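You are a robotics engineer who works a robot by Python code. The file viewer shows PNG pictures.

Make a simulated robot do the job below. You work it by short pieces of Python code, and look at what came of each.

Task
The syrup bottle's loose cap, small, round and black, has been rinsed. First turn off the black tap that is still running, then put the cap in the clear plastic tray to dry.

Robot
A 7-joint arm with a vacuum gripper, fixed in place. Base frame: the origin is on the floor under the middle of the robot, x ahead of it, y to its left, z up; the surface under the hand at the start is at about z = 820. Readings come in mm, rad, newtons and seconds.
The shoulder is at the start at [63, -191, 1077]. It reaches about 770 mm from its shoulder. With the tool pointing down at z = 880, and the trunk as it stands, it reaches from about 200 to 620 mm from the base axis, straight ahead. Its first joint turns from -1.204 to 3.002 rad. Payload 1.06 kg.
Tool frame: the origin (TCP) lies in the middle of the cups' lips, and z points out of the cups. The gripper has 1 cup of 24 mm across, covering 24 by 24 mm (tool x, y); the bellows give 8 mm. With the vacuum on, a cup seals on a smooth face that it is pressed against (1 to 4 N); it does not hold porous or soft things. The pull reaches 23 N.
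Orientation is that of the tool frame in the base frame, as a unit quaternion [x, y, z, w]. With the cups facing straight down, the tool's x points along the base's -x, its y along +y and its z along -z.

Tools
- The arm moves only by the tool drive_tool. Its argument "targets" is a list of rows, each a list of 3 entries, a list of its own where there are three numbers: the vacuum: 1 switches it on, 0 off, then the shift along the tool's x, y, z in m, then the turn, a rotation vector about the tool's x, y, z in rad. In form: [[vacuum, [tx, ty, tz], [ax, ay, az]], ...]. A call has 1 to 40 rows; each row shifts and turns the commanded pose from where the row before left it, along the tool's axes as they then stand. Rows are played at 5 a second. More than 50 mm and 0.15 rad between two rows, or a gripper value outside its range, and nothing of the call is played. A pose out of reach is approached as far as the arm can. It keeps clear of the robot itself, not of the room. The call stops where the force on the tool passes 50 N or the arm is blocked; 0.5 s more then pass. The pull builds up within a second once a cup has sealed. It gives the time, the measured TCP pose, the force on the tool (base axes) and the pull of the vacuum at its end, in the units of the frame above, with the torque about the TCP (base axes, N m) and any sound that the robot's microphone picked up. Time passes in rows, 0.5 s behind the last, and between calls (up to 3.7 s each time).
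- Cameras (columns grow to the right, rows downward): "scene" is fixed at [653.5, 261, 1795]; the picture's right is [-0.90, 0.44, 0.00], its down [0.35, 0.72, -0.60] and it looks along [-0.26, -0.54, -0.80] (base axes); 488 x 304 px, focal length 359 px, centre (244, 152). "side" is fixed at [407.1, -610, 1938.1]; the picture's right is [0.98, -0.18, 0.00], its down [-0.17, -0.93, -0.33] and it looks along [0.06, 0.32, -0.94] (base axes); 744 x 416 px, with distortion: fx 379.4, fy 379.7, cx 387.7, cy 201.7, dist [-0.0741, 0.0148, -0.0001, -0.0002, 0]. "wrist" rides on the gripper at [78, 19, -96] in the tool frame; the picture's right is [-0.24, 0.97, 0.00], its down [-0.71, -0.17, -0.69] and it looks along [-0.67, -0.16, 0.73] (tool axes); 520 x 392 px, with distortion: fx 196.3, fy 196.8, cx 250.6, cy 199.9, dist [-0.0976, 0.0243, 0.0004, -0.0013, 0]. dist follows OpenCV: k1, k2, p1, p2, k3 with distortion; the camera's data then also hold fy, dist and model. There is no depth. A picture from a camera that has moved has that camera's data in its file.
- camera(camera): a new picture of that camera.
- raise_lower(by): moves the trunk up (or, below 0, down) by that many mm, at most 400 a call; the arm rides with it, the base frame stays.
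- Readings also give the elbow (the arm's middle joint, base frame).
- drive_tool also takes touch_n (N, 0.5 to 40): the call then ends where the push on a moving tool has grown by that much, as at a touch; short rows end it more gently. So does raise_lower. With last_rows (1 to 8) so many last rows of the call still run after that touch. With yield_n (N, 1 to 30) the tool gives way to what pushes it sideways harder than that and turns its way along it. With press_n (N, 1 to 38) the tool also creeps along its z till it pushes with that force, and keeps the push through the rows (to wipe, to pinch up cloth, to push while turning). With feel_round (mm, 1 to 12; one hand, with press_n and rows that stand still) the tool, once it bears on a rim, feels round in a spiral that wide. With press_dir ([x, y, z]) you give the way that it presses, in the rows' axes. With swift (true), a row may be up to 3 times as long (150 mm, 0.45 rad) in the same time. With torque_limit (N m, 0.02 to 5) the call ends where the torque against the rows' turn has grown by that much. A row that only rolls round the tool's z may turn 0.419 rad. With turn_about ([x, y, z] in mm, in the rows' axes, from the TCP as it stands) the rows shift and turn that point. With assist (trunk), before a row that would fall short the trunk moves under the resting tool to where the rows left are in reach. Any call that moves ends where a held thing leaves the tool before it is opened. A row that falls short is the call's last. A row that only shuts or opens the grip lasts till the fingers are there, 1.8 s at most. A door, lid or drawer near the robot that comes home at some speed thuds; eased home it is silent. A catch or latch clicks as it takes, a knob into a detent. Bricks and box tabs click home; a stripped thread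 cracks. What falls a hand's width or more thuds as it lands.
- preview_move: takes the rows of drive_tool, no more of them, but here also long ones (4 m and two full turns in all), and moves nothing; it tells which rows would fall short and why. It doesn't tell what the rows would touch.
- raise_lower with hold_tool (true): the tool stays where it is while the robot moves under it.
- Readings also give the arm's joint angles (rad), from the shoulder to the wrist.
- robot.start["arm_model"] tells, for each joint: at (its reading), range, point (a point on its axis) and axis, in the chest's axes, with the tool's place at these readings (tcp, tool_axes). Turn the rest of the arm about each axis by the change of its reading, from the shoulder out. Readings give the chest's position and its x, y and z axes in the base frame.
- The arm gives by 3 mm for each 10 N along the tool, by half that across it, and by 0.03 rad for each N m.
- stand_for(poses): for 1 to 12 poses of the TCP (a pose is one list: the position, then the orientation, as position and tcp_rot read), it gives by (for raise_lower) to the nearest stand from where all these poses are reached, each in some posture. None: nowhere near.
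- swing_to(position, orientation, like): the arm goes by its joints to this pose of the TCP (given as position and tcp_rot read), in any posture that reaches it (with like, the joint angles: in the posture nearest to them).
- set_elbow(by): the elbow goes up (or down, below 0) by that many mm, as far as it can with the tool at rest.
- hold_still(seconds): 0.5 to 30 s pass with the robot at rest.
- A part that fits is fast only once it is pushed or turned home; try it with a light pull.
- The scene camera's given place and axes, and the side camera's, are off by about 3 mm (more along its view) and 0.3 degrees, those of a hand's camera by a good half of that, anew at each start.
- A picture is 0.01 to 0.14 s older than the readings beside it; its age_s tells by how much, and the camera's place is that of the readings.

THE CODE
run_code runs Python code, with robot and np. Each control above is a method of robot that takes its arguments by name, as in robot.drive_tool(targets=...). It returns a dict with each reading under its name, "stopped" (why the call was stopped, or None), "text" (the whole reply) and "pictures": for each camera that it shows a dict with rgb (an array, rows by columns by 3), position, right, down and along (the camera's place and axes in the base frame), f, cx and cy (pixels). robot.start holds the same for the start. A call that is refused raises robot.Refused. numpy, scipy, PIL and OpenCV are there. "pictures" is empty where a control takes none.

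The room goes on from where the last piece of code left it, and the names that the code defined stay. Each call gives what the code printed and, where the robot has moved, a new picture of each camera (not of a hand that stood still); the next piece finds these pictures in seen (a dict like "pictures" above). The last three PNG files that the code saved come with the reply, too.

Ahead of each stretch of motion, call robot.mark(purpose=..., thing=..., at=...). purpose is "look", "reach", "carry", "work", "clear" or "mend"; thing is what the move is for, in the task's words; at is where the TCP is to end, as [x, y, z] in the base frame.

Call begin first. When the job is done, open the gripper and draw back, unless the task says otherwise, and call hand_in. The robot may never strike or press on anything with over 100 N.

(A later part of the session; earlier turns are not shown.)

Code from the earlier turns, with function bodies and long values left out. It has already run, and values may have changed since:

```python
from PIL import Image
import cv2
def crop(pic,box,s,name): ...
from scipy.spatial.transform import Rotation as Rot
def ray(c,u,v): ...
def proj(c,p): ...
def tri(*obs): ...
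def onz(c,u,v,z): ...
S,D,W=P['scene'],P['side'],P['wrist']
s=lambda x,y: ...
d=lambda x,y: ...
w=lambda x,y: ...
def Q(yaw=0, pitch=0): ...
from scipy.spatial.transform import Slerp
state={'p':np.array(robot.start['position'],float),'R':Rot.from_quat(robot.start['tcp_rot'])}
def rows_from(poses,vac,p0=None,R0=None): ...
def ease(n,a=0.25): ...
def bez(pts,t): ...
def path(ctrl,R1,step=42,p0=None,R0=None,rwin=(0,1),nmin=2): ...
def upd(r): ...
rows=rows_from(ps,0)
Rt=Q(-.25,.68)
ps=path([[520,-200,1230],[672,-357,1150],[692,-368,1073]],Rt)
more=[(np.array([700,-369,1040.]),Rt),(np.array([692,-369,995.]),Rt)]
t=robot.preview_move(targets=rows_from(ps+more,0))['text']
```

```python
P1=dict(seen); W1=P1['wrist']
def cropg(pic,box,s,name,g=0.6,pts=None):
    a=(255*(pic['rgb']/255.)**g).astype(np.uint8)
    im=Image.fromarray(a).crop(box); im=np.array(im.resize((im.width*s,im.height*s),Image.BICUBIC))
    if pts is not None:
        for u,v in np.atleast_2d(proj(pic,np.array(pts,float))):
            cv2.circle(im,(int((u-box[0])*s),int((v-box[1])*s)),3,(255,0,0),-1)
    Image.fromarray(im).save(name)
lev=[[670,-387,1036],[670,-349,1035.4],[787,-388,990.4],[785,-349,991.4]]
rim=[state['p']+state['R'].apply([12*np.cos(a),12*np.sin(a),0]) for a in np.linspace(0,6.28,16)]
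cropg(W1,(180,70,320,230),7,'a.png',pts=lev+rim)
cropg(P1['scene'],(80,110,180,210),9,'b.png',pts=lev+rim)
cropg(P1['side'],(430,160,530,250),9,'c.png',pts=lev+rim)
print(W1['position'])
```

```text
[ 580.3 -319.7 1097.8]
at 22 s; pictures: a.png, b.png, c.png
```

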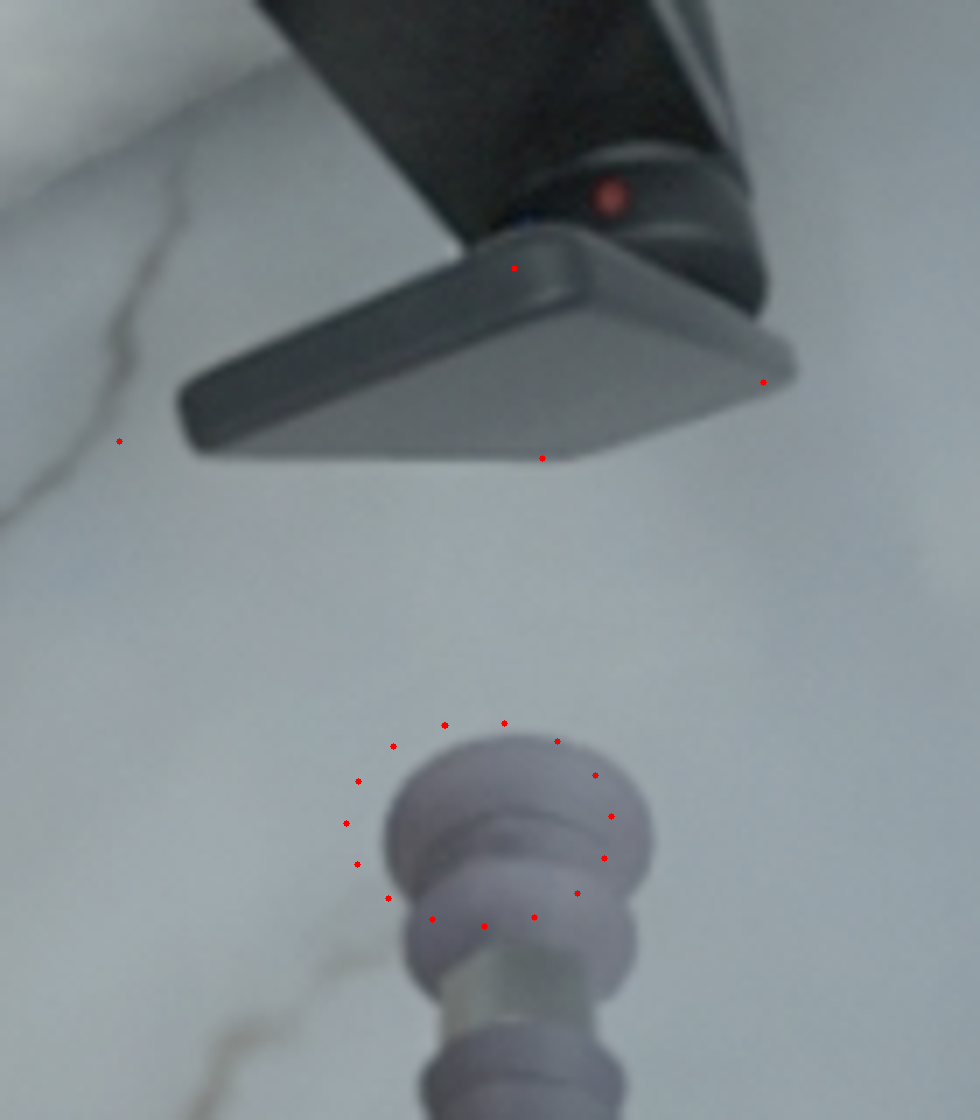

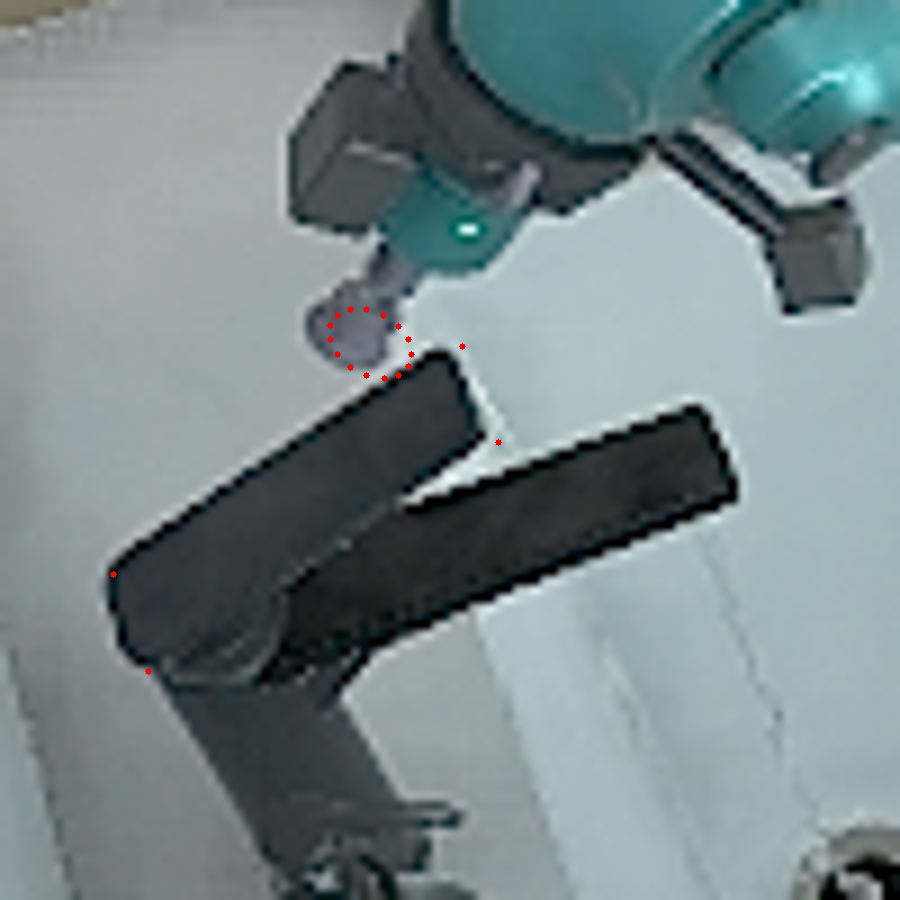

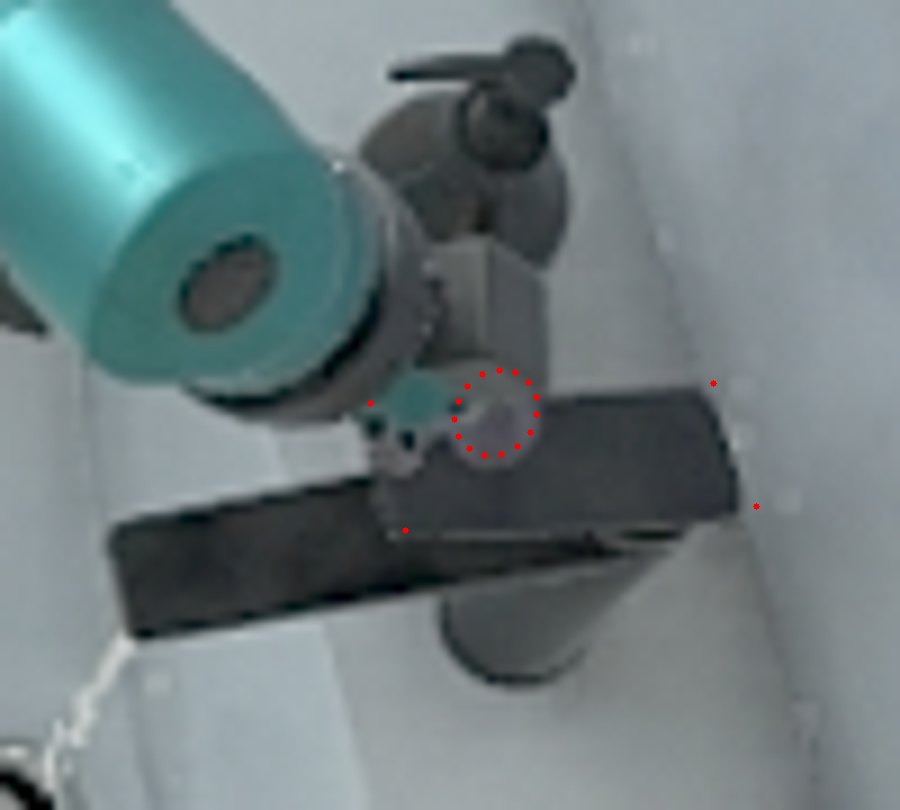

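```python
from scipy.optimize import least_squares
def mk(c,n,x0,y0,k): return lambda x,y:(n,c,x0+x/k,y0+y/k)
OBS={}
s=mk(S,'scene',70,120,7);d=mk(D,'side',410,150,7);w=mk(W,'wrist',110,170,8);w1=mk(W1,'wrist',180,70,7)
OBS['tip-y']=[s(418,195),d(443,485),w1(188,459)]
OBS['tip+y']=[s(450,264),d(420,386),w1(575,303)]
OBS['back-y']=[s(148,378),d(718,470),w1(565,461),w(410,716)]
OBS['back+y']=[s(176,447),d(692,370),w1(802,382),w(484,703)]
OBS['drain']=[s(745,625),d(144,704),mk(W,'wrist',160,40,6)(46,738)]
OBS['spout-y']=[s(620,240),d(245,568),w(183,412)]
s=mk(S,'scene',110,40,7);d=mk(D,'side',320,320,6);w=mk(W,'wrist',0,100,5)
OBS['cap']=[s(679,413),d(302,216),w(139,236)]
OBS['bowl1']=[s(374,413),d(651,308),w(266,441)]
OBS['end1']=[s(712,334),d(233,349),w(8,195)]
OBS['ring']=[s(69,96),d(985,262),w(119,836)]
s=mk(S,'scene',190,190,7);d=mk(D,'side',300,85,7);w=mk(W,'wrist',160,40,6)
OBS['r1']=[s(665,133),d(237,592),w(122,308)]
OBS['r2']=[s(922,432),d(137,305),w(487,112)]
OBS['r3']=[s(113,515),d(801,402),w(443,843)]
OBS['r4']=[d(685,125),w(742,745)]
OBS['b1']=[s(650,226),d(275,615),w(192,288)]
OBS['b2']=[d(182,378),w(480,134)]
OBS['b3']=[s(163,570),d(770,448),w(463,762)]
OBS['b4']=[d(670,213),w(702,675)]
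OBS['bowl2']=[s(628,349),d(335,476),w(337,377)]
OBS['drain2']=[mk(D,'side',370,0,8)(186,698),mk(W,'wrist',310,100,6)(166,150)]
OBS['button']=[mk(D,'side',370,0,8)(167,63),mk(W,'wrist',310,100,6)(553,586)]
KN=[(state['p'].copy(),w1(519,836),0.3),(state['p'].copy(),mk(S,'scene',80,110,9)(348,335),0.6),(state['p'].copy(),mk(D,'side',430,160,9)(497,424),0.7),(np.array(robot.start['position']),mk(D,'side',230,0,5)(386,207),0.6)]
def corr(c,x):
    A=np.array([c['right'],c['down'],c['along']]).T
    c2=dict(c); c2['position']=c['position']+A@x[:3]; B=A@Rot.from_rotvec(x[3:6]).as_matrix()
    c2['right'],c2['down'],c2['along']=B.T; return c2
CI={'scene':0,'side':1,'wrist':2}
def ba():
    names=list(OBS); X0=np.concatenate([np.zeros(18)]+[tri(*[o[1:] for o in OBS[n]])[0] for n in names])
    sig=np.array([3,3,5,.005,.005,.005]*2+[2,2,3,.004,.004,.004])
    def f(X):
        r=list(X[:18]/sig)
        for i,n in enumerate(names):
            for cn,c,u,v in OBS[n]:
                r+=list((proj(corr(c,X[CI[cn]*6:CI[cn]*6+6]),X[18+3*i:21+3*i])-[u,v])/0.6)
        for p,(cn,c,u,v),sg in KN: r+=list((proj(corr(c,X[CI[cn]*6:CI[cn]*6+6]),p)-[u,v])/sg)
        return np.array(r)
    o=least_squares(f,X0,loss='soft_l1',f_scale=2,x_scale='jac')
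    print('rms',np.sqrt(np.mean(o.fun[18:]**2)),o.fun[-2*len(KN):].round(1)); print(o.x[:18].reshape(3,6).round(4))
    return {k:o.x[6*i:6*i+6] for k,i in CI.items()},{n:o.x[18+3*i:21+3*i] for i,n in enumerate(names)}
np.set_printoptions(suppress=True)
CX,PT=ba()
for n in PT: print(n,PT[n].round(1))
C=lambda pics,n:corr(pics[n],CX[n])
print('red dot',[onz(corr(W1,CX['wrist']),180+610/7,70+195/7,z) for z in (965,970,975,980)])
```

```text
rms 0.4360395692476604 [-0.1  0.   0.3  0.5 -0.4  0.3  0.1 -0.1]
[[ 1.9547 -0.2281  0.5537 -0.0021  0.0038 -0.0001]
 [ 0.5838 -1.615   1.543   0.0016  0.0003 -0.0017]
 [-3.4818 -0.2885 -0.5563  0.0013 -0.0007  0.0008]]
tip-y [ 667.9 -383.1 1039.2]
tip+y [ 666.7 -347.3 1040. ]
back-y [ 784.4 -386.5  991.3]
back+y [ 782.6 -346.2  992.8]
drain [ 602.5 -370.6  657.5]
spout-y [ 603.7 -384.1  968.6]
cap [ 350.9 -659.4  831. ]
bowl1 [ 498.7 -726.7  834.9]
end1 [ 311.  -709.7  829.7]
ring [ 595.7 -707.  1091.1]
r1 [ 333.5 -112.3  875.9]
r2 [308.   35.9 876. ]
r3 [595.7 -67.2 878.2]
r4 [570.9  82.4 882.6]
b1 [ 342.9 -101.2  821.1]
b2 [318.8  26.6 823.7]
b3 [585.  -58.5 823.9]
b4 [562.8  70.6 828.1]
bowl2 [384.  -49.8 846.7]
drain2 [601.1 304.8 657.7]
button [ 588.7  307.9 1057.3]
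red dot [array([ 759.6, -364.8,  965. ]), array([ 752.8, -363.2,  970. ]), array([ 745.9, -361.6,  975. ]), array([ 739., -360.,  980.])]
at 22 s; pictures: none, as the robot has not moved
```

```python
pts=[[693.5,-368.3,1060],[694.5,-368.2,1048],[694.5,-368.2,1040],[693,-368.3,1033],[691.5,-368.5,1026],[690,-368.6,1019],[688.3,-368.8,1012],[687,-369,1006],[686,-369,1001],[685.5,-369,996],[685,-369,992]]
ps=[(np.array(p,float),Rt) for p in pts]
robot.mark(purpose='work',thing='black tap that is still running',at=[686,-369,1001])
upd(robot.drive_tool(targets=rows_from(ps,0),touch_n=14))
```

```text
clock: 25.7
position: [688.8, -367.7, 1015.5]
tcp_rot: [0.115, 0.934, -0.038, 0.335]
force: [0.6, 1.2, 5.0]
moment: [0.0, 0.0, -0.04]
pull: 0.1
joint angles: [2.187, 0.798, -1.604, 1.248, 1.178, -1.138, 0.784]
elbow: [294.2, -385.9, 1106.7]
joints allow a turn about the tool's z of: [2.269, -3.84]
trunk travel left (down, up): [-372.0, 121.0]
chest position: [44.6, -0.1, 1086.8]
chest axes: [[0.8837, -0.0001, -0.468], [0.0, 1.0, -0.0002], [0.468, 0.0002, 0.8837]]
stopped in row 9: the force on the tool changed by as much as was asked; the commanded pose now lies on the row's line, as far along as the tool got
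at 26 s; pictures: scene, wrist, side
```

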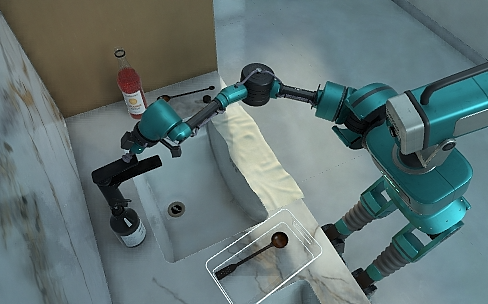

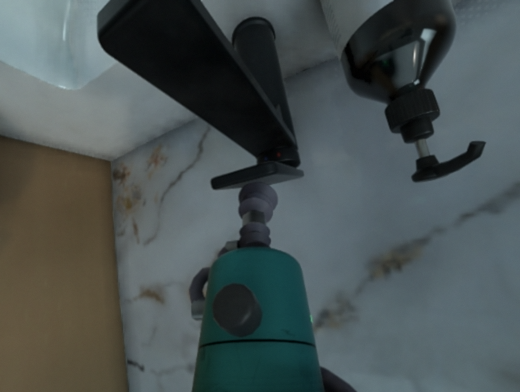

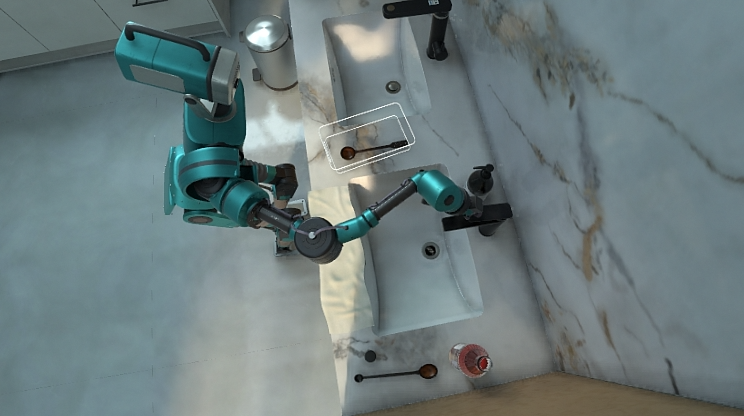

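```python
P2=dict(seen)
cropg(C(P2,'wrist'),(190,120,320,230),8,'a.png')
cropg(C(P2,'scene'),(80,120,200,230),8,'b.png',g=.8)
cropg(C(P2,'side'),(410,180,530,270),8,'c.png',g=.8)
```

```text
at 26 s; pictures: a.png, b.png, c.png
```

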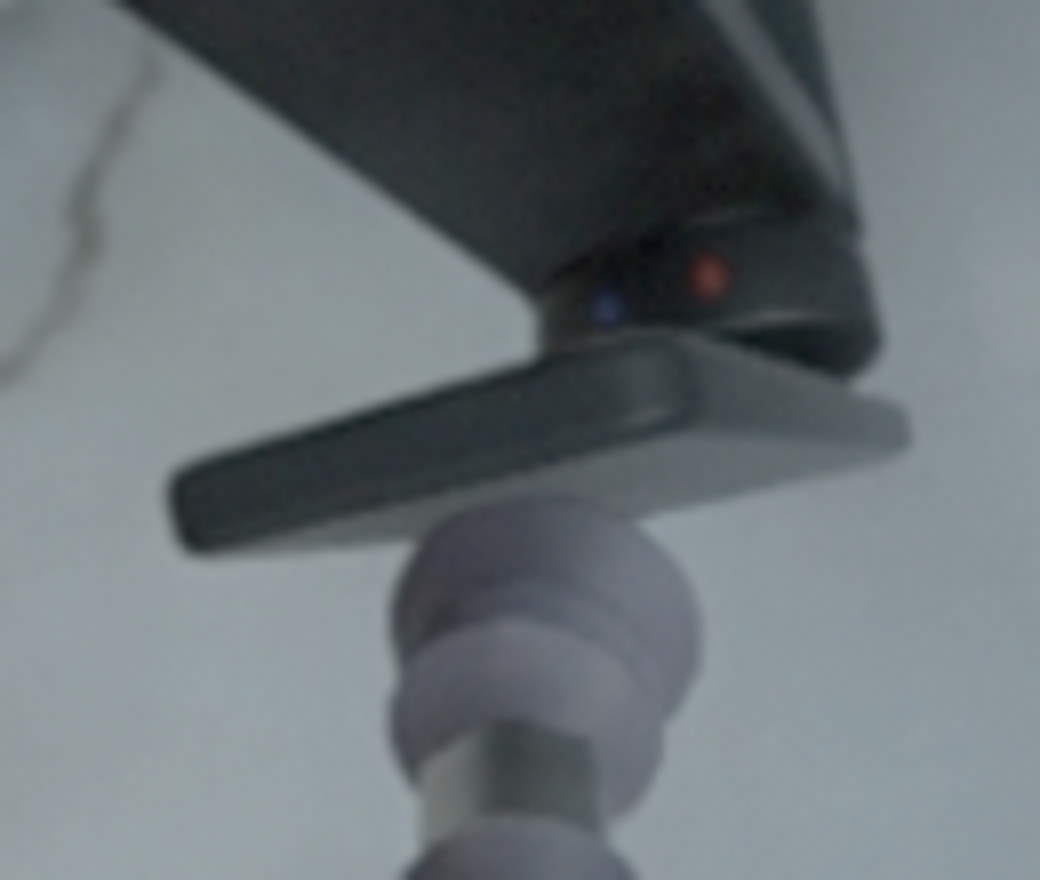

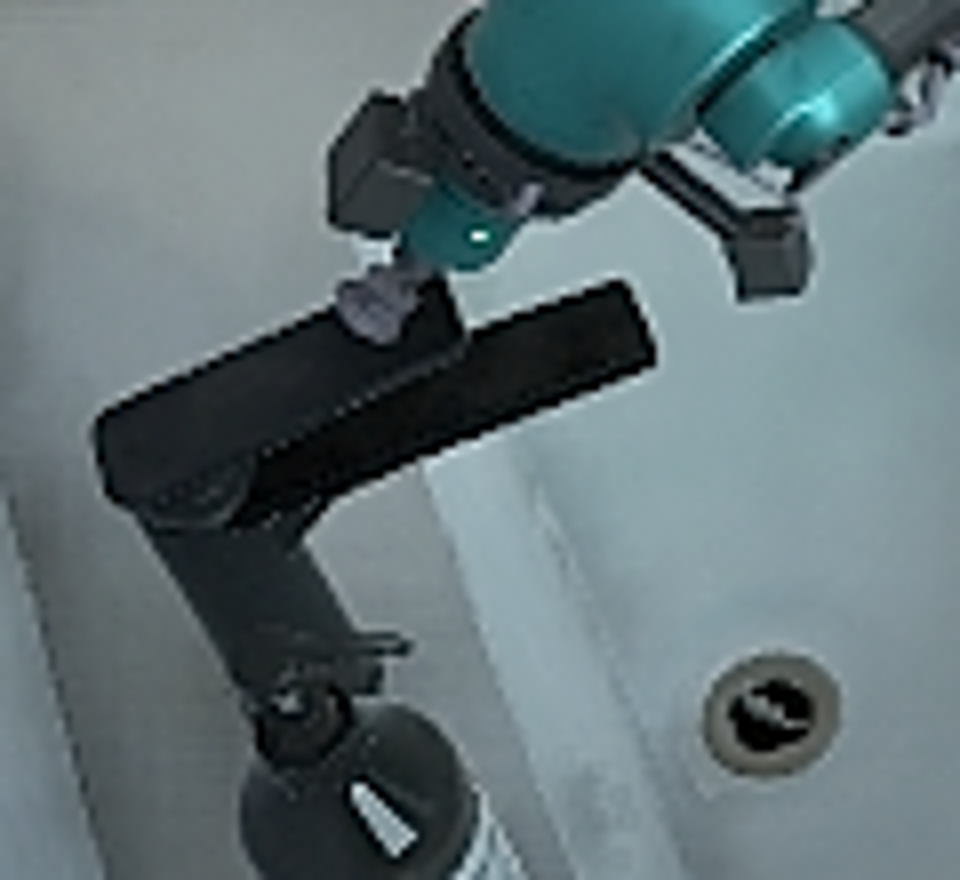

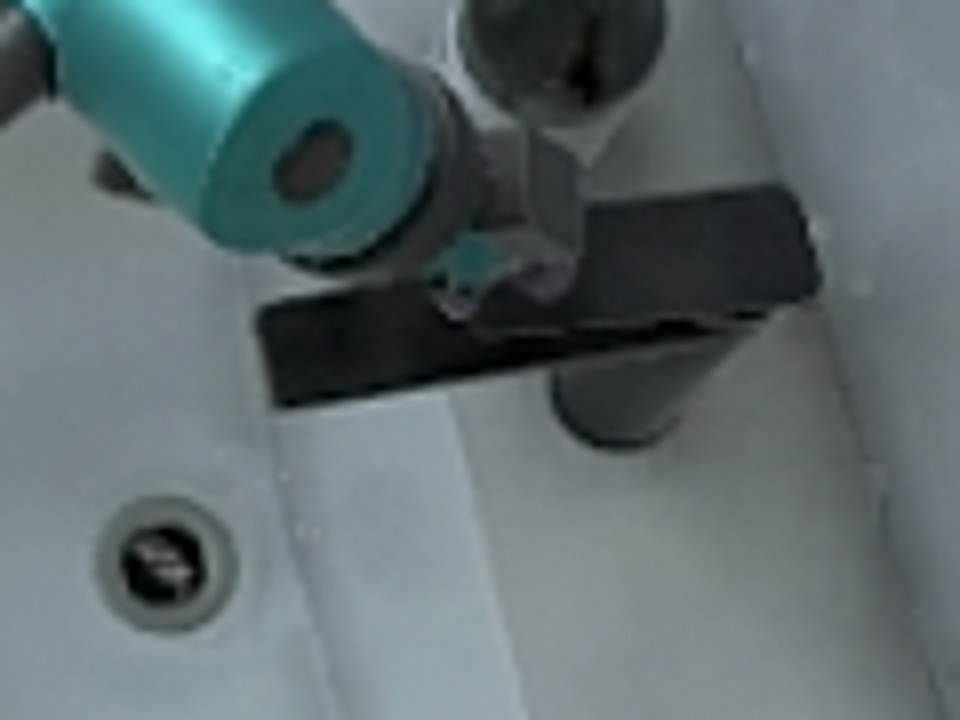

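```python
W2,S2,D2=C(P2,'wrist'),C(P2,'scene'),C(P2,'side')
w=lambda x,y:(W2,190+x/8,120+y/8); s=lambda x,y:(S2,80+x/8,120+y/8); d=lambda x,y:(D2,410+x/8,180+y/8)
print('tip+y',tri(w(690,424),s(468,338)))
print('tip-y',tri(w(178,558),d(472,336)))
print('back+y',tri(w(918,446),s(116,500),d(793,181)))
print('spout',tri((W2,96,33),s(624,277),d(277,410)))
ims=[]
for i in range(4):
    a=robot.camera(camera='side')['pictures']['side']['rgb'][215:270,415:470]; b=robot.camera(camera='scene')['pictures']['scene']['rgb'][160:215,140:195]
    ims.append(np.vstack([a,b]))
ims=[np.vstack([D['rgb'][215:270,415:470],S['rgb'][160:215,140:195]])]+ims
Image.fromarray(np.hstack(ims)).resize((55*5*5,110*5),Image.BICUBIC).save('a.png')
```

```text
tip+y (array([ 661. , -345.9, 1015.5]), [array([-1. ,  1.3]), array([0.1, 0.3])])
tip-y (array([ 660.8, -382.7, 1014.6]), [array([-1.1, -0.3]), array([ 0.1, -0.2])])
back+y (array([ 783. , -347.6,  995. ]), [array([-0.4,  2.1]), array([-0. ,  0.9]), array([-0.4,  0.5])])
spout (array([ 603.5, -384.4,  966.2]), [array([0. , 5.9]), array([0.4, 0.5]), array([0. , 0.1])])
at 26 s; pictures: a.png
```

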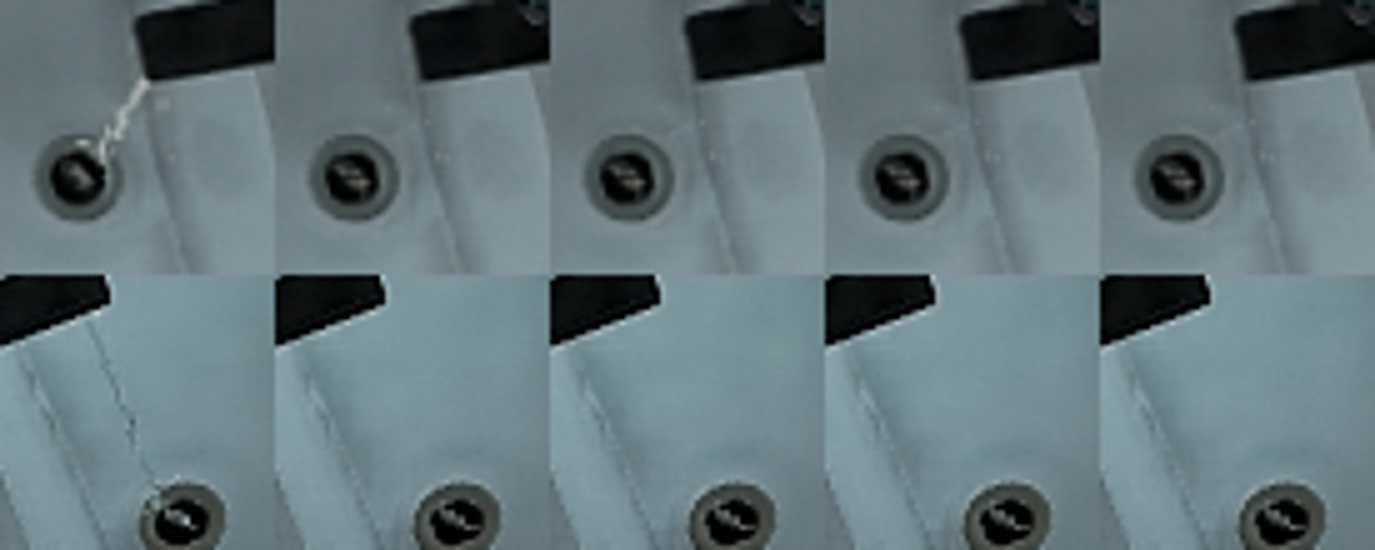

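```python
print(Rt.as_quat())
Rc=Rt*(Rot.from_quat([0.117, 0.936, -0.041, 0.33]).inv()*Rt)
pc=np.array([689.0,-368.2,1015.5])
Rg=Q(-.5,0)
ps=path([[680,-370,1110],[480,-520,1070],[351,-659.5,990],[351,-659.5,880]],Rg,p0=pc,R0=Rc,rwin=(0.1,0.9))
more=[(np.array([351,-659.5,850.]),Rg),(np.array([351,-659.5,826.]),Rg)]
print(len(ps)); 
for p,R in ps: print(p.round(0),R.apply([0,0,1]).round(2))
Rp=Q(0.15,0)
ps2=path([[351,-659.5,1000],[455,5,1040],[455,5,870]],Rp,p0=more[-1][0],R0=Rg,rwin=(.1,.9))
print(len(ps2))
print(robot.preview_move(targets=rows_from(ps+more+ps2[1::2]+[(np.array([455,5,830.]),Rp)],0,pc,Rc))['text'])
```

```text
[ 0.11753769  0.93539898 -0.04157741  0.33088511]
16
[ 688. -369. 1023.] [ 0.61 -0.16 -0.78]
[ 678. -375. 1043.] [ 0.61 -0.16 -0.78]
[ 653. -393. 1059.] [ 0.6  -0.16 -0.79]
[ 621. -418. 1065.] [ 0.55 -0.15 -0.82]
[ 589. -444. 1065.] [ 0.49 -0.14 -0.86]
[ 557. -470. 1060.] [ 0.44 -0.13 -0.89]
[ 526. -496. 1053.] [ 0.38 -0.12 -0.92]
[ 496. -523. 1042.] [ 0.32 -0.1  -0.94]
[ 467. -549. 1029.] [ 0.26 -0.09 -0.96]
[ 438. -574. 1013.] [ 0.2  -0.07 -0.98]
[ 412. -599.  993.] [ 0.14 -0.05 -0.99]
[ 387. -623.  969.] [ 0.08 -0.03 -1.  ]
[ 367. -643.  940.] [ 0.02 -0.01 -1.  ]
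[ 355. -655.  910.] [-0.  0. -1.]
[ 351. -659.  888.] [-0.  0. -1.]
[ 351. -660.  880.] [-0.  0. -1.]
23
every row is in reach
at 26 s; pictures: scene, wrist, side
```

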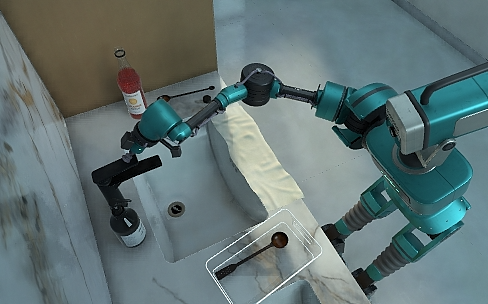

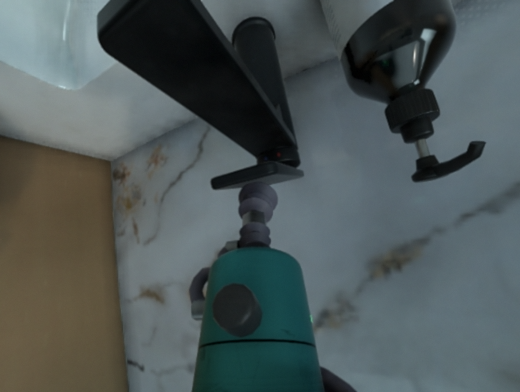

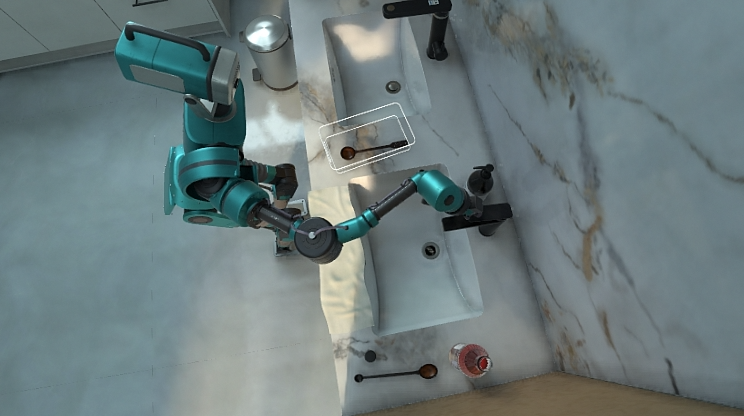

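```python
ps=path([[680,-370,1110],[480,-520,1070],[351,-659.5,990],[351,-659.5,872]],Rg,p0=pc,R0=Rc,rwin=(0.1,0.9))
robot.mark(purpose='reach',thing="syrup bottle's cap",at=[351,-659.5,872])
upd(robot.drive_tool(targets=rows_from(ps,0,pc,Rc)))
print(Rg.as_quat())
```

```text
clock: 29.3
position: [350.5, -659.4, 870.3]
tcp_rot: [0.248, 0.969, 0.0, 0.001]
force: [-0.1, -0.5, 0.5]
moment: [-0.02, -0.02, -0.03]
pull: 0.1
joint angles: [2.018, 1.499, -1.609, 1.189, 1.597, -1.496, 0.187]
elbow: [110.4, -488.2, 1072.7]
joints allow a turn about the tool's z of: [2.793, -3.142]
trunk travel left (down, up): [-372.0, 121.0]
chest position: [45.1, -0.3, 1086.3]
chest axes: [[0.8832, 0.0, -0.4689], [0.0, 1.0, 0.0], [0.4689, 0.0, 0.8832]]
[0.24740396 0.96891242 0.         0.        ]
at 29 s; pictures: scene, wrist, side
```

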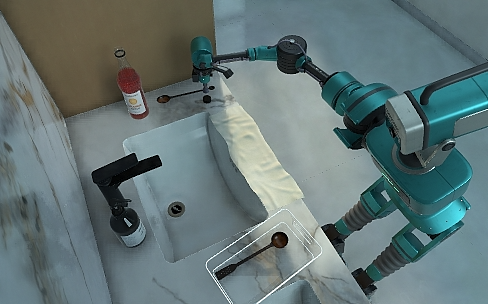

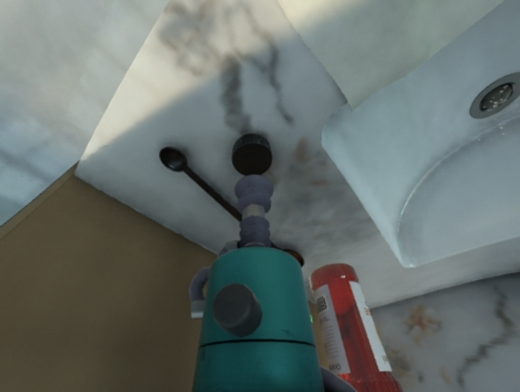

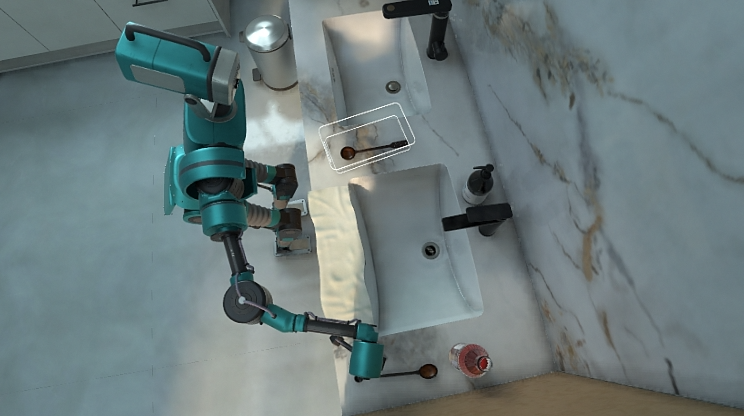

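```python
P3=dict(seen); W3=C(P3,'wrist')
circ=lambda c,r,n=24:[np.array(c)+[r*np.cos(a),r*np.sin(a),0] for a in np.linspace(0,6.283,n,endpoint=False)]
cropg(W3,(215,120,295,210),12,'a.png',g=.5,pts=circ(state['p'],12))
cropg(W3,(140,110,330,290),5,'b.png',g=.7)
cropg(C(P3,'scene'),(185,70,230,115),20,'c.png',g=.6,pts=[state['p']])
```

```text
at 29 s; pictures: a.png, b.png, c.png
```

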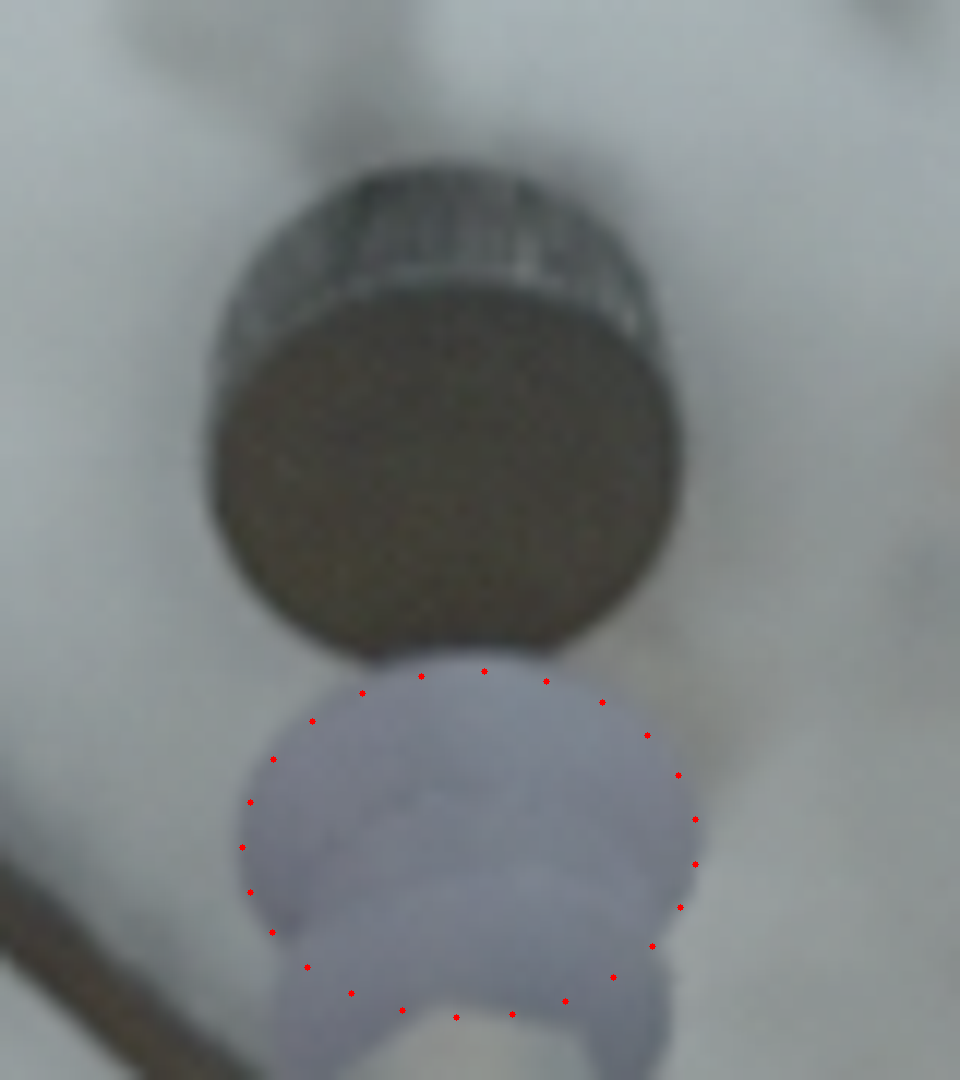

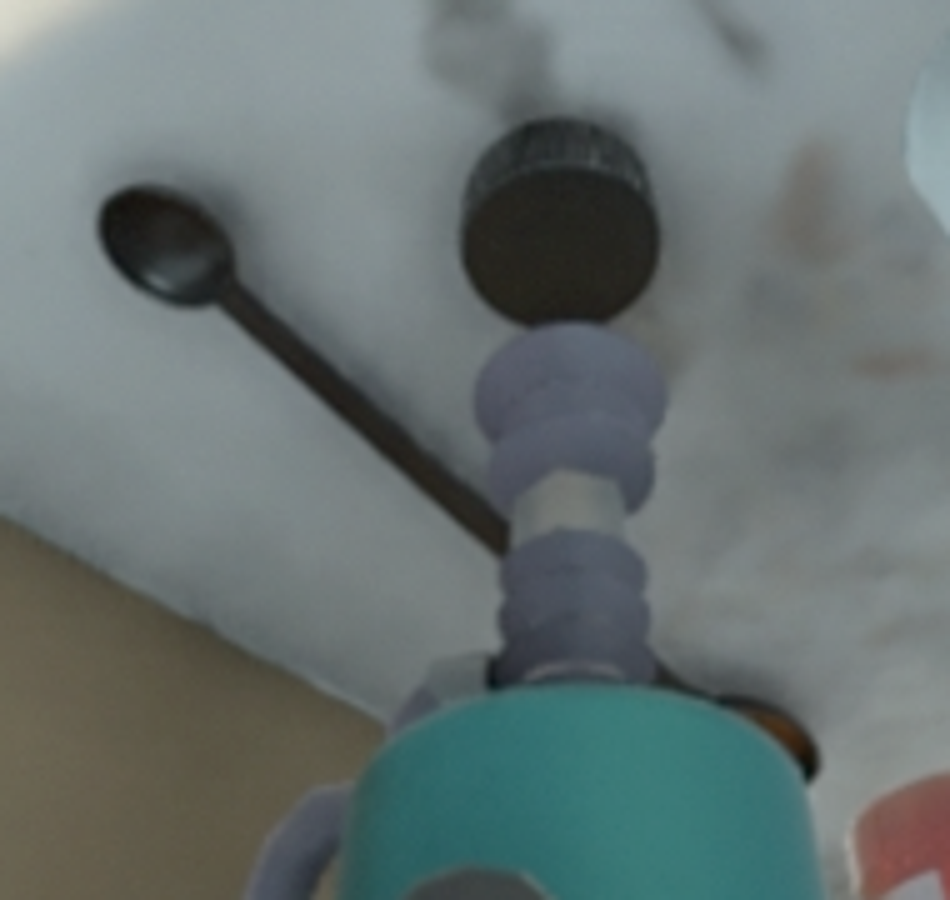

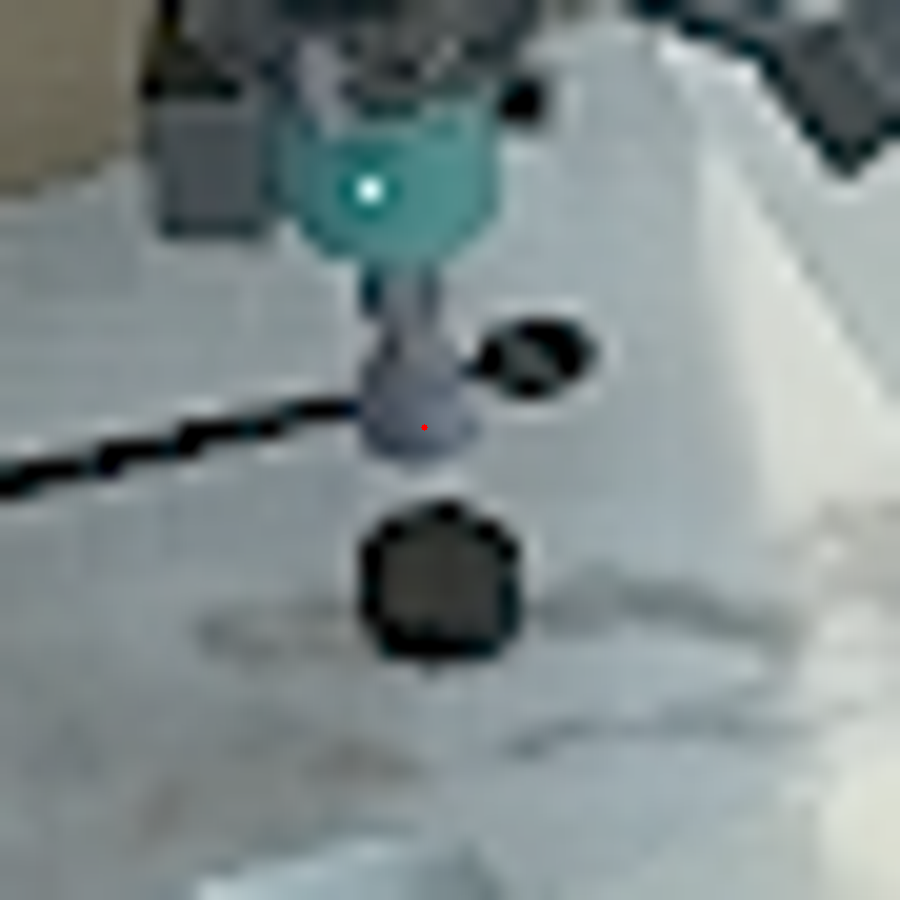

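```python
top=[(205,470),(684,450),(450,276),(300,317),(600,310),(225,392),(665,380),(225,555),(275,622),(340,660),(660,550),(610,614),(570,643)]
bot=[(445,160),(350,182),(280,232),(530,175),(600,225),(640,280),(235,300)]
def fitc(pts,z):
    A=np.array([onz(W3,215+x/12,120+y/12,z)[:2] for x,y in pts])
    o=least_squares(lambda q:np.linalg.norm(A-q[:2],axis=1)-q[2],[*A.mean(0),15]); return o.x,np.abs(o.fun).max()
for z in (830,832,834,836,838,840):
    q,e=fitc(top,z)
    zb=min(np.arange(805,835,.25),key=lambda zb:abs(np.mean([np.linalg.norm(onz(W3,215+x/12,120+y/12,zb)[:2]-q[:2]) for x,y in bot])-q[2]))
    zm=(z+zb)/2
    print(z,q.round(1),round(e,2),'bottom',zb,'side',onz(corr(D,CX['side']),320+302/6,320+216/6,zm),'scene',onz(corr(S,CX['scene']),185+440/20,70+584/20,zm))
print(tri((W3,140+166/5,110+246/5),(corr(D,CX['side']),320+233/6,320+349/6),(corr(S,CX['scene']),185+535/20,70+357/20)))
```

```text
830 [ 351.5 -661.8   15.7] 0.56 bottom 815.0 side [ 350.8 -659.7  822.5] scene [ 348.4 -667.   822.5]
832 [ 350.6 -661.    15.5] 0.51 bottom 817.25 side [ 350.9 -659.6  824.6] scene [ 349.1 -665.   824.6]
834 [ 349.7 -660.2   15.3] 0.53 bottom 819.5 side [ 351.  -659.5  826.8] scene [ 349.7 -662.9  826.8]
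836 [ 348.7 -659.4   15. ] 0.55 bottom 821.75 side [ 351.1 -659.4  828.9] scene [ 350.4 -660.9  828.9]
838 [ 347.8 -658.5   14.8] 0.5 bottom 824.0 side [ 351.2 -659.3  831. ] scene [ 351.  -658.9  831. ]
840 [ 346.8 -657.7   14.6] 0.51 bottom 826.25 side [ 351.3 -659.2  833.1] scene [ 351.7 -656.8  833.1]
(array([ 309.6, -710.3,  826.9]), [array([1. , 1.4]), array([-0.4,  0.2]), array([0.1, 0.2])])
at 29 s; pictures: none, as the robot has not moved
```

```python
p0=state['p'].copy()
pts=[[349.9,-659.8,856],[349.8,-659.9,843],[349.8,-659.9,839],[349.8,-659.9,836.5],[349.8,-659.9,834],[349.8,-659.9,832],[349.8,-659.9,830],[349.8,-659.9,828],[349.8,-659.9,826]]
ps=[(np.array(p,float),Rg) for p in pts]
rows=rows_from(ps,[0,0]+[1]*7,p0,Rg)+[[1,[0,0,0],[0,0,0]]]*2
robot.mark(purpose='reach',thing="syrup bottle's cap",at=[349.8,-659.9,833])
upd(robot.drive_tool(targets=rows,touch_n=3,last_rows=2))
```

```text
clock: 32.2
position: [349.1, -661.2, 833.6]
tcp_rot: [0.248, 0.969, -0.001, 0.001]
force: [0.8, -0.1, 0.4]
mean force: [-0.05, -0.1, 0.98]
moment: [-0.06, 0.01, 0.01]
pull: 23.1
joint angles: [1.932, 1.48, -1.642, 1.162, 1.639, -1.384, 0.175]
elbow: [118.2, -488.5, 1069.8]
joints allow a turn about the tool's z of: [2.793, -3.142]
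a touch in row 7; it went on from row 10
trunk travel left (down, up): [-371.0, 122.0]
chest position: [45.0, -0.2, 1086.3]
chest axes: [[0.8832, 0.0, -0.4689], [0.0, 1.0, -0.0001], [0.4689, 0.0001, 0.8832]]
at 32 s; pictures: scene, wrist, side
```

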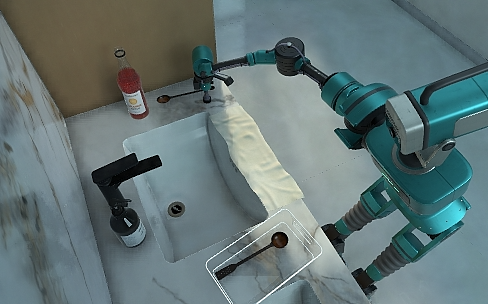

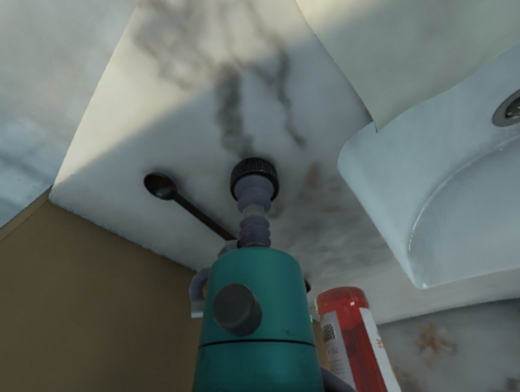

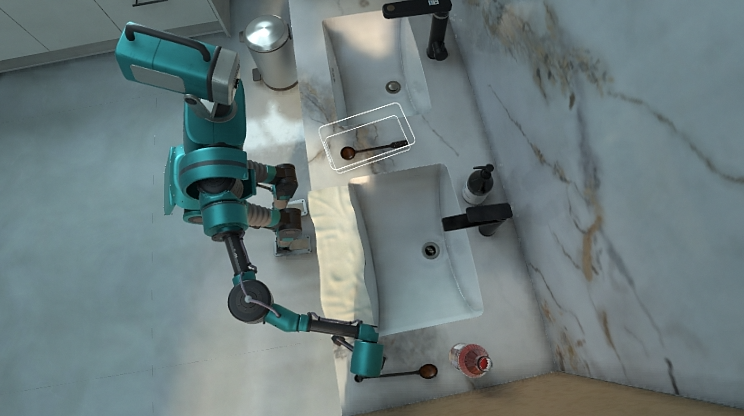

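```python
p0=state['p'].copy()
ps=path([[349,-661,960],[400,-330,960],[455,10,1040],[455,5,860]],Rp,p0=p0,R0=Rg,rwin=(.1,.9))
for p,R in ps: print(p.round(0))
rows=rows_from(ps,1,p0,Rg)
near=[p[2] for p,R in ps if -140<p[1]<-50]
t=robot.preview_move(targets=rows)['text']; print(t,near)
if t.startswith('every') and min(near)>925:
    robot.mark(purpose='carry',thing="syrup bottle's cap to the clear plastic tray",at=[455,5,838])
    upd(robot.drive_tool(targets=rows))
```

```text
[ 349. -661.  839.]
[ 350. -657.  855.]
[ 352. -643.  877.]
[ 356. -617.  897.]
[ 361. -582.  914.]
[ 367. -544.  928.]
[ 373. -504.  938.]
[ 380. -464.  947.]
[ 386. -424.  954.]
[ 392. -384.  960.]
[ 399. -343.  964.]
[ 405. -302.  968.]
[ 412. -262.  970.]
[ 418. -221.  972.]
[ 425. -180.  971.]
[ 431. -139.  968.]
[438. -99. 962.]
[444. -60. 951.]
[450. -27. 932.]
[453.  -5. 907.]
[455.   3. 882.]
[455.   5. 866.]
[455.   5. 860.]
every row is in reach [np.float64(968.1173517212584), np.float64(961.9782097071975), np.float64(950.6409474638448)]
clock: 37.2
position: [456.7, 5.3, 859.9]
tcp_rot: [-0.078, 0.997, 0.0, -0.001]
force: [0.1, 0.1, -0.3]
moment: [-0.03, -0.05, 0.0]
pull: 23.1
joint angles: [1.995, 0.353, -1.6, 1.874, 1.499, -1.539, 1.368]
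elbow: [359.1, -268.2, 1053.7]
joints allow a turn about the tool's z of: [1.571, -4.363]
trunk travel left (down, up): [-371.0, 122.0]
chest position: [46.9, -0.3, 1084.8]
chest axes: [[0.8825, 0.0, -0.4702], [0.0, 1.0, 0.0], [0.4702, 0.0, 0.8825]]
at 37 s; pictures: scene, wrist, side
```

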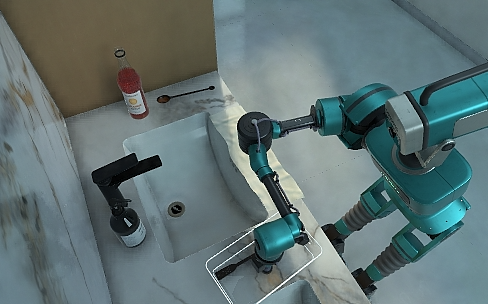

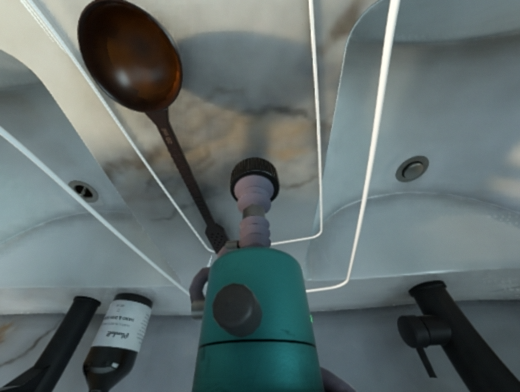

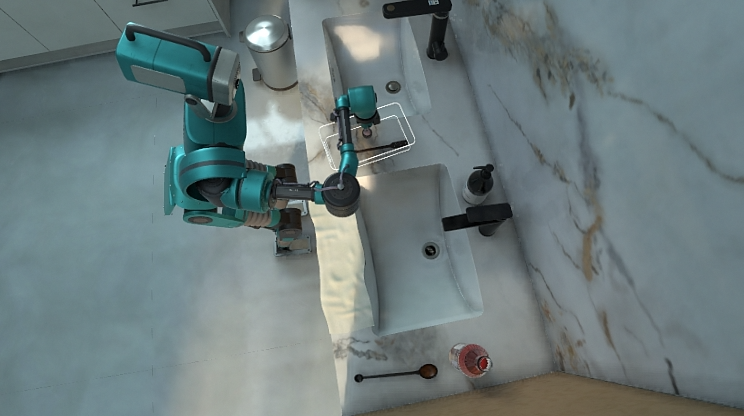

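```python
rows=[[1,[0,0,dz/1000],[0,0,0]] for dz in (10,6,3,2.5,2,2,2,2,2)]
robot.mark(purpose='carry',thing="syrup bottle's cap to the clear plastic tray",at=[456,5,836])
upd(robot.drive_tool(targets=rows,touch_n=3))
```

```text
clock: 39.3
position: [456.1, 5.2, 837.9]
tcp_rot: [-0.078, 0.997, 0.0, -0.001]
force: [1.0, 0.4, -0.2]
moment: [-0.04, 0.0, -0.02]
pull: 23.4
joint angles: [1.953, 0.349, -1.628, 1.864, 1.447, -1.51, 1.367]
elbow: [353.0, -263.2, 1044.4]
joints allow a turn about the tool's z of: [1.571, -4.363]
trunk travel left (down, up): [-370.0, 122.0]
chest position: [46.8, -0.3, 1084.8]
chest axes: [[0.8825, 0.0, -0.4702], [0.0, 1.0, 0.0], [0.4702, 0.0, 0.8825]]
stopped in row 7: the force on the tool changed by as much as was asked; the commanded pose now lies on the row's line, as far along as the tool got
at 39 s; pictures: scene, wrist, side
```

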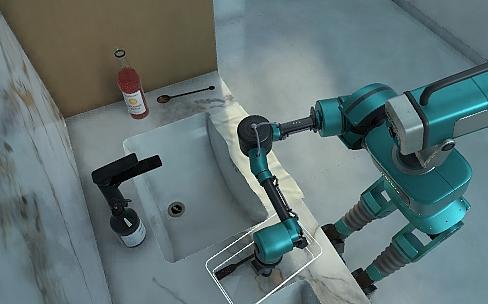

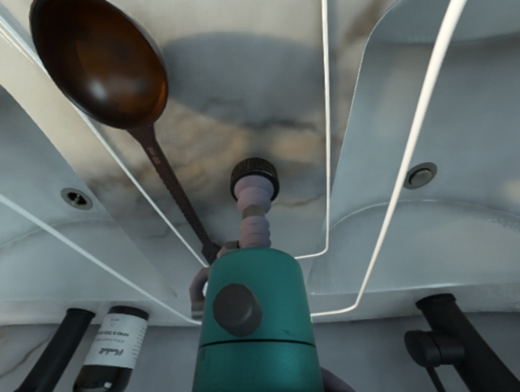

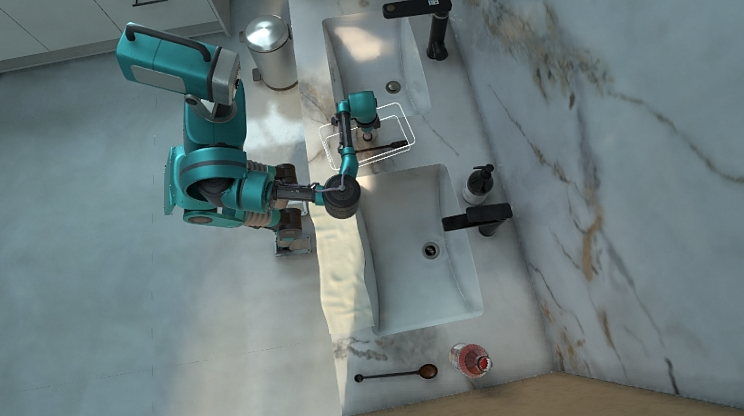

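```python
rows=[[0,[0,0,0],[0,0,0]]]*4+[[0,[0,0,-dz/1000],[0,0,0]] for dz in (4,12,25,35,35,25,10)]
robot.mark(purpose='clear',thing="syrup bottle's cap",at=[456,5,984])
upd(robot.drive_tool(targets=rows))
```

```text
clock: 42.2
position: [458.5, 3.9, 985.1]
tcp_rot: [-0.078, 0.997, 0.0, -0.001]
force: [-0.2, -0.2, -0.1]
moment: [0.01, 0.03, -0.03]
pull: 0.1
joint angles: [2.189, 0.333, -1.412, 1.824, 1.744, -1.733, 1.36]
elbow: [354.4, -264.5, 1119.7]
joints allow a turn about the tool's z of: [2.094, -4.363]
trunk travel left (down, up): [-370.0, 122.0]
chest position: [46.7, -0.3, 1085.3]
chest axes: [[0.8829, 0.0, -0.4695], [0.0, 1.0, 0.0], [0.4695, 0.0, 0.8829]]
at 42 s; pictures: scene, wrist, side
```

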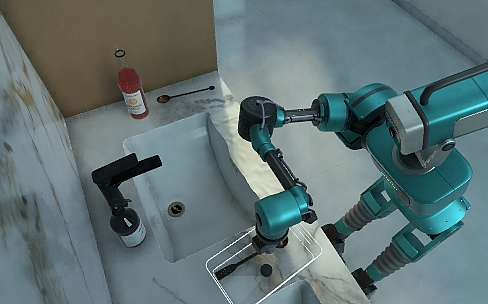

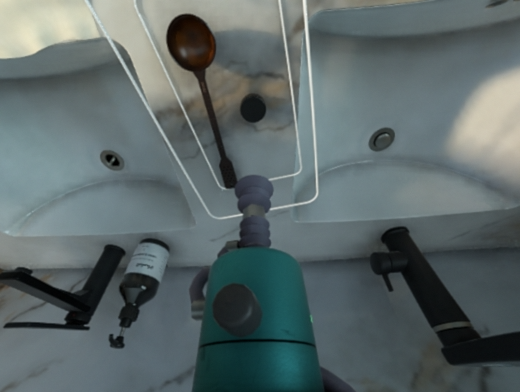

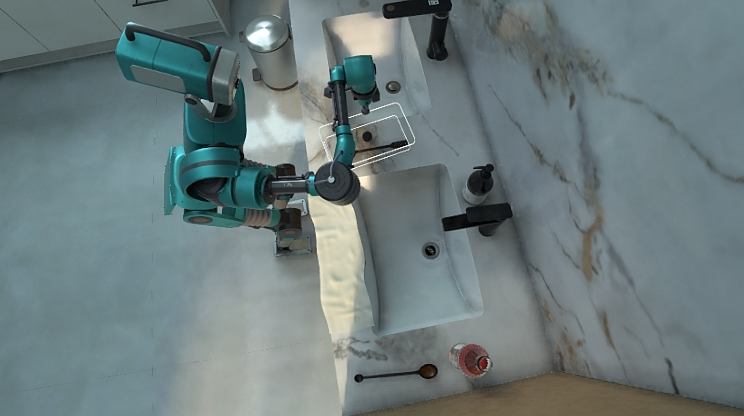

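```python
cropg(seen['wrist'],(0,130,190,360),5,'a.png',g=.7)
Image.fromarray(np.hstack([D['rgb'][0:416,300:540],seen['side']['rgb'][0:416,300:540]])).resize((1200,1040),Image.BICUBIC).save('b.png')
print(tri((C(seen,'wrist'),253.5,108),(C(seen,'side'),367.5,136.5),(C(seen,'scene'),266.5,270.5)))
```

```text
(array([455.1,   5.8, 832.2]), [array([-0.4,  0.3]), array([-0.1,  0. ]), array([0.1, 0.2])])
at 42 s; pictures: a.png, b.png
```

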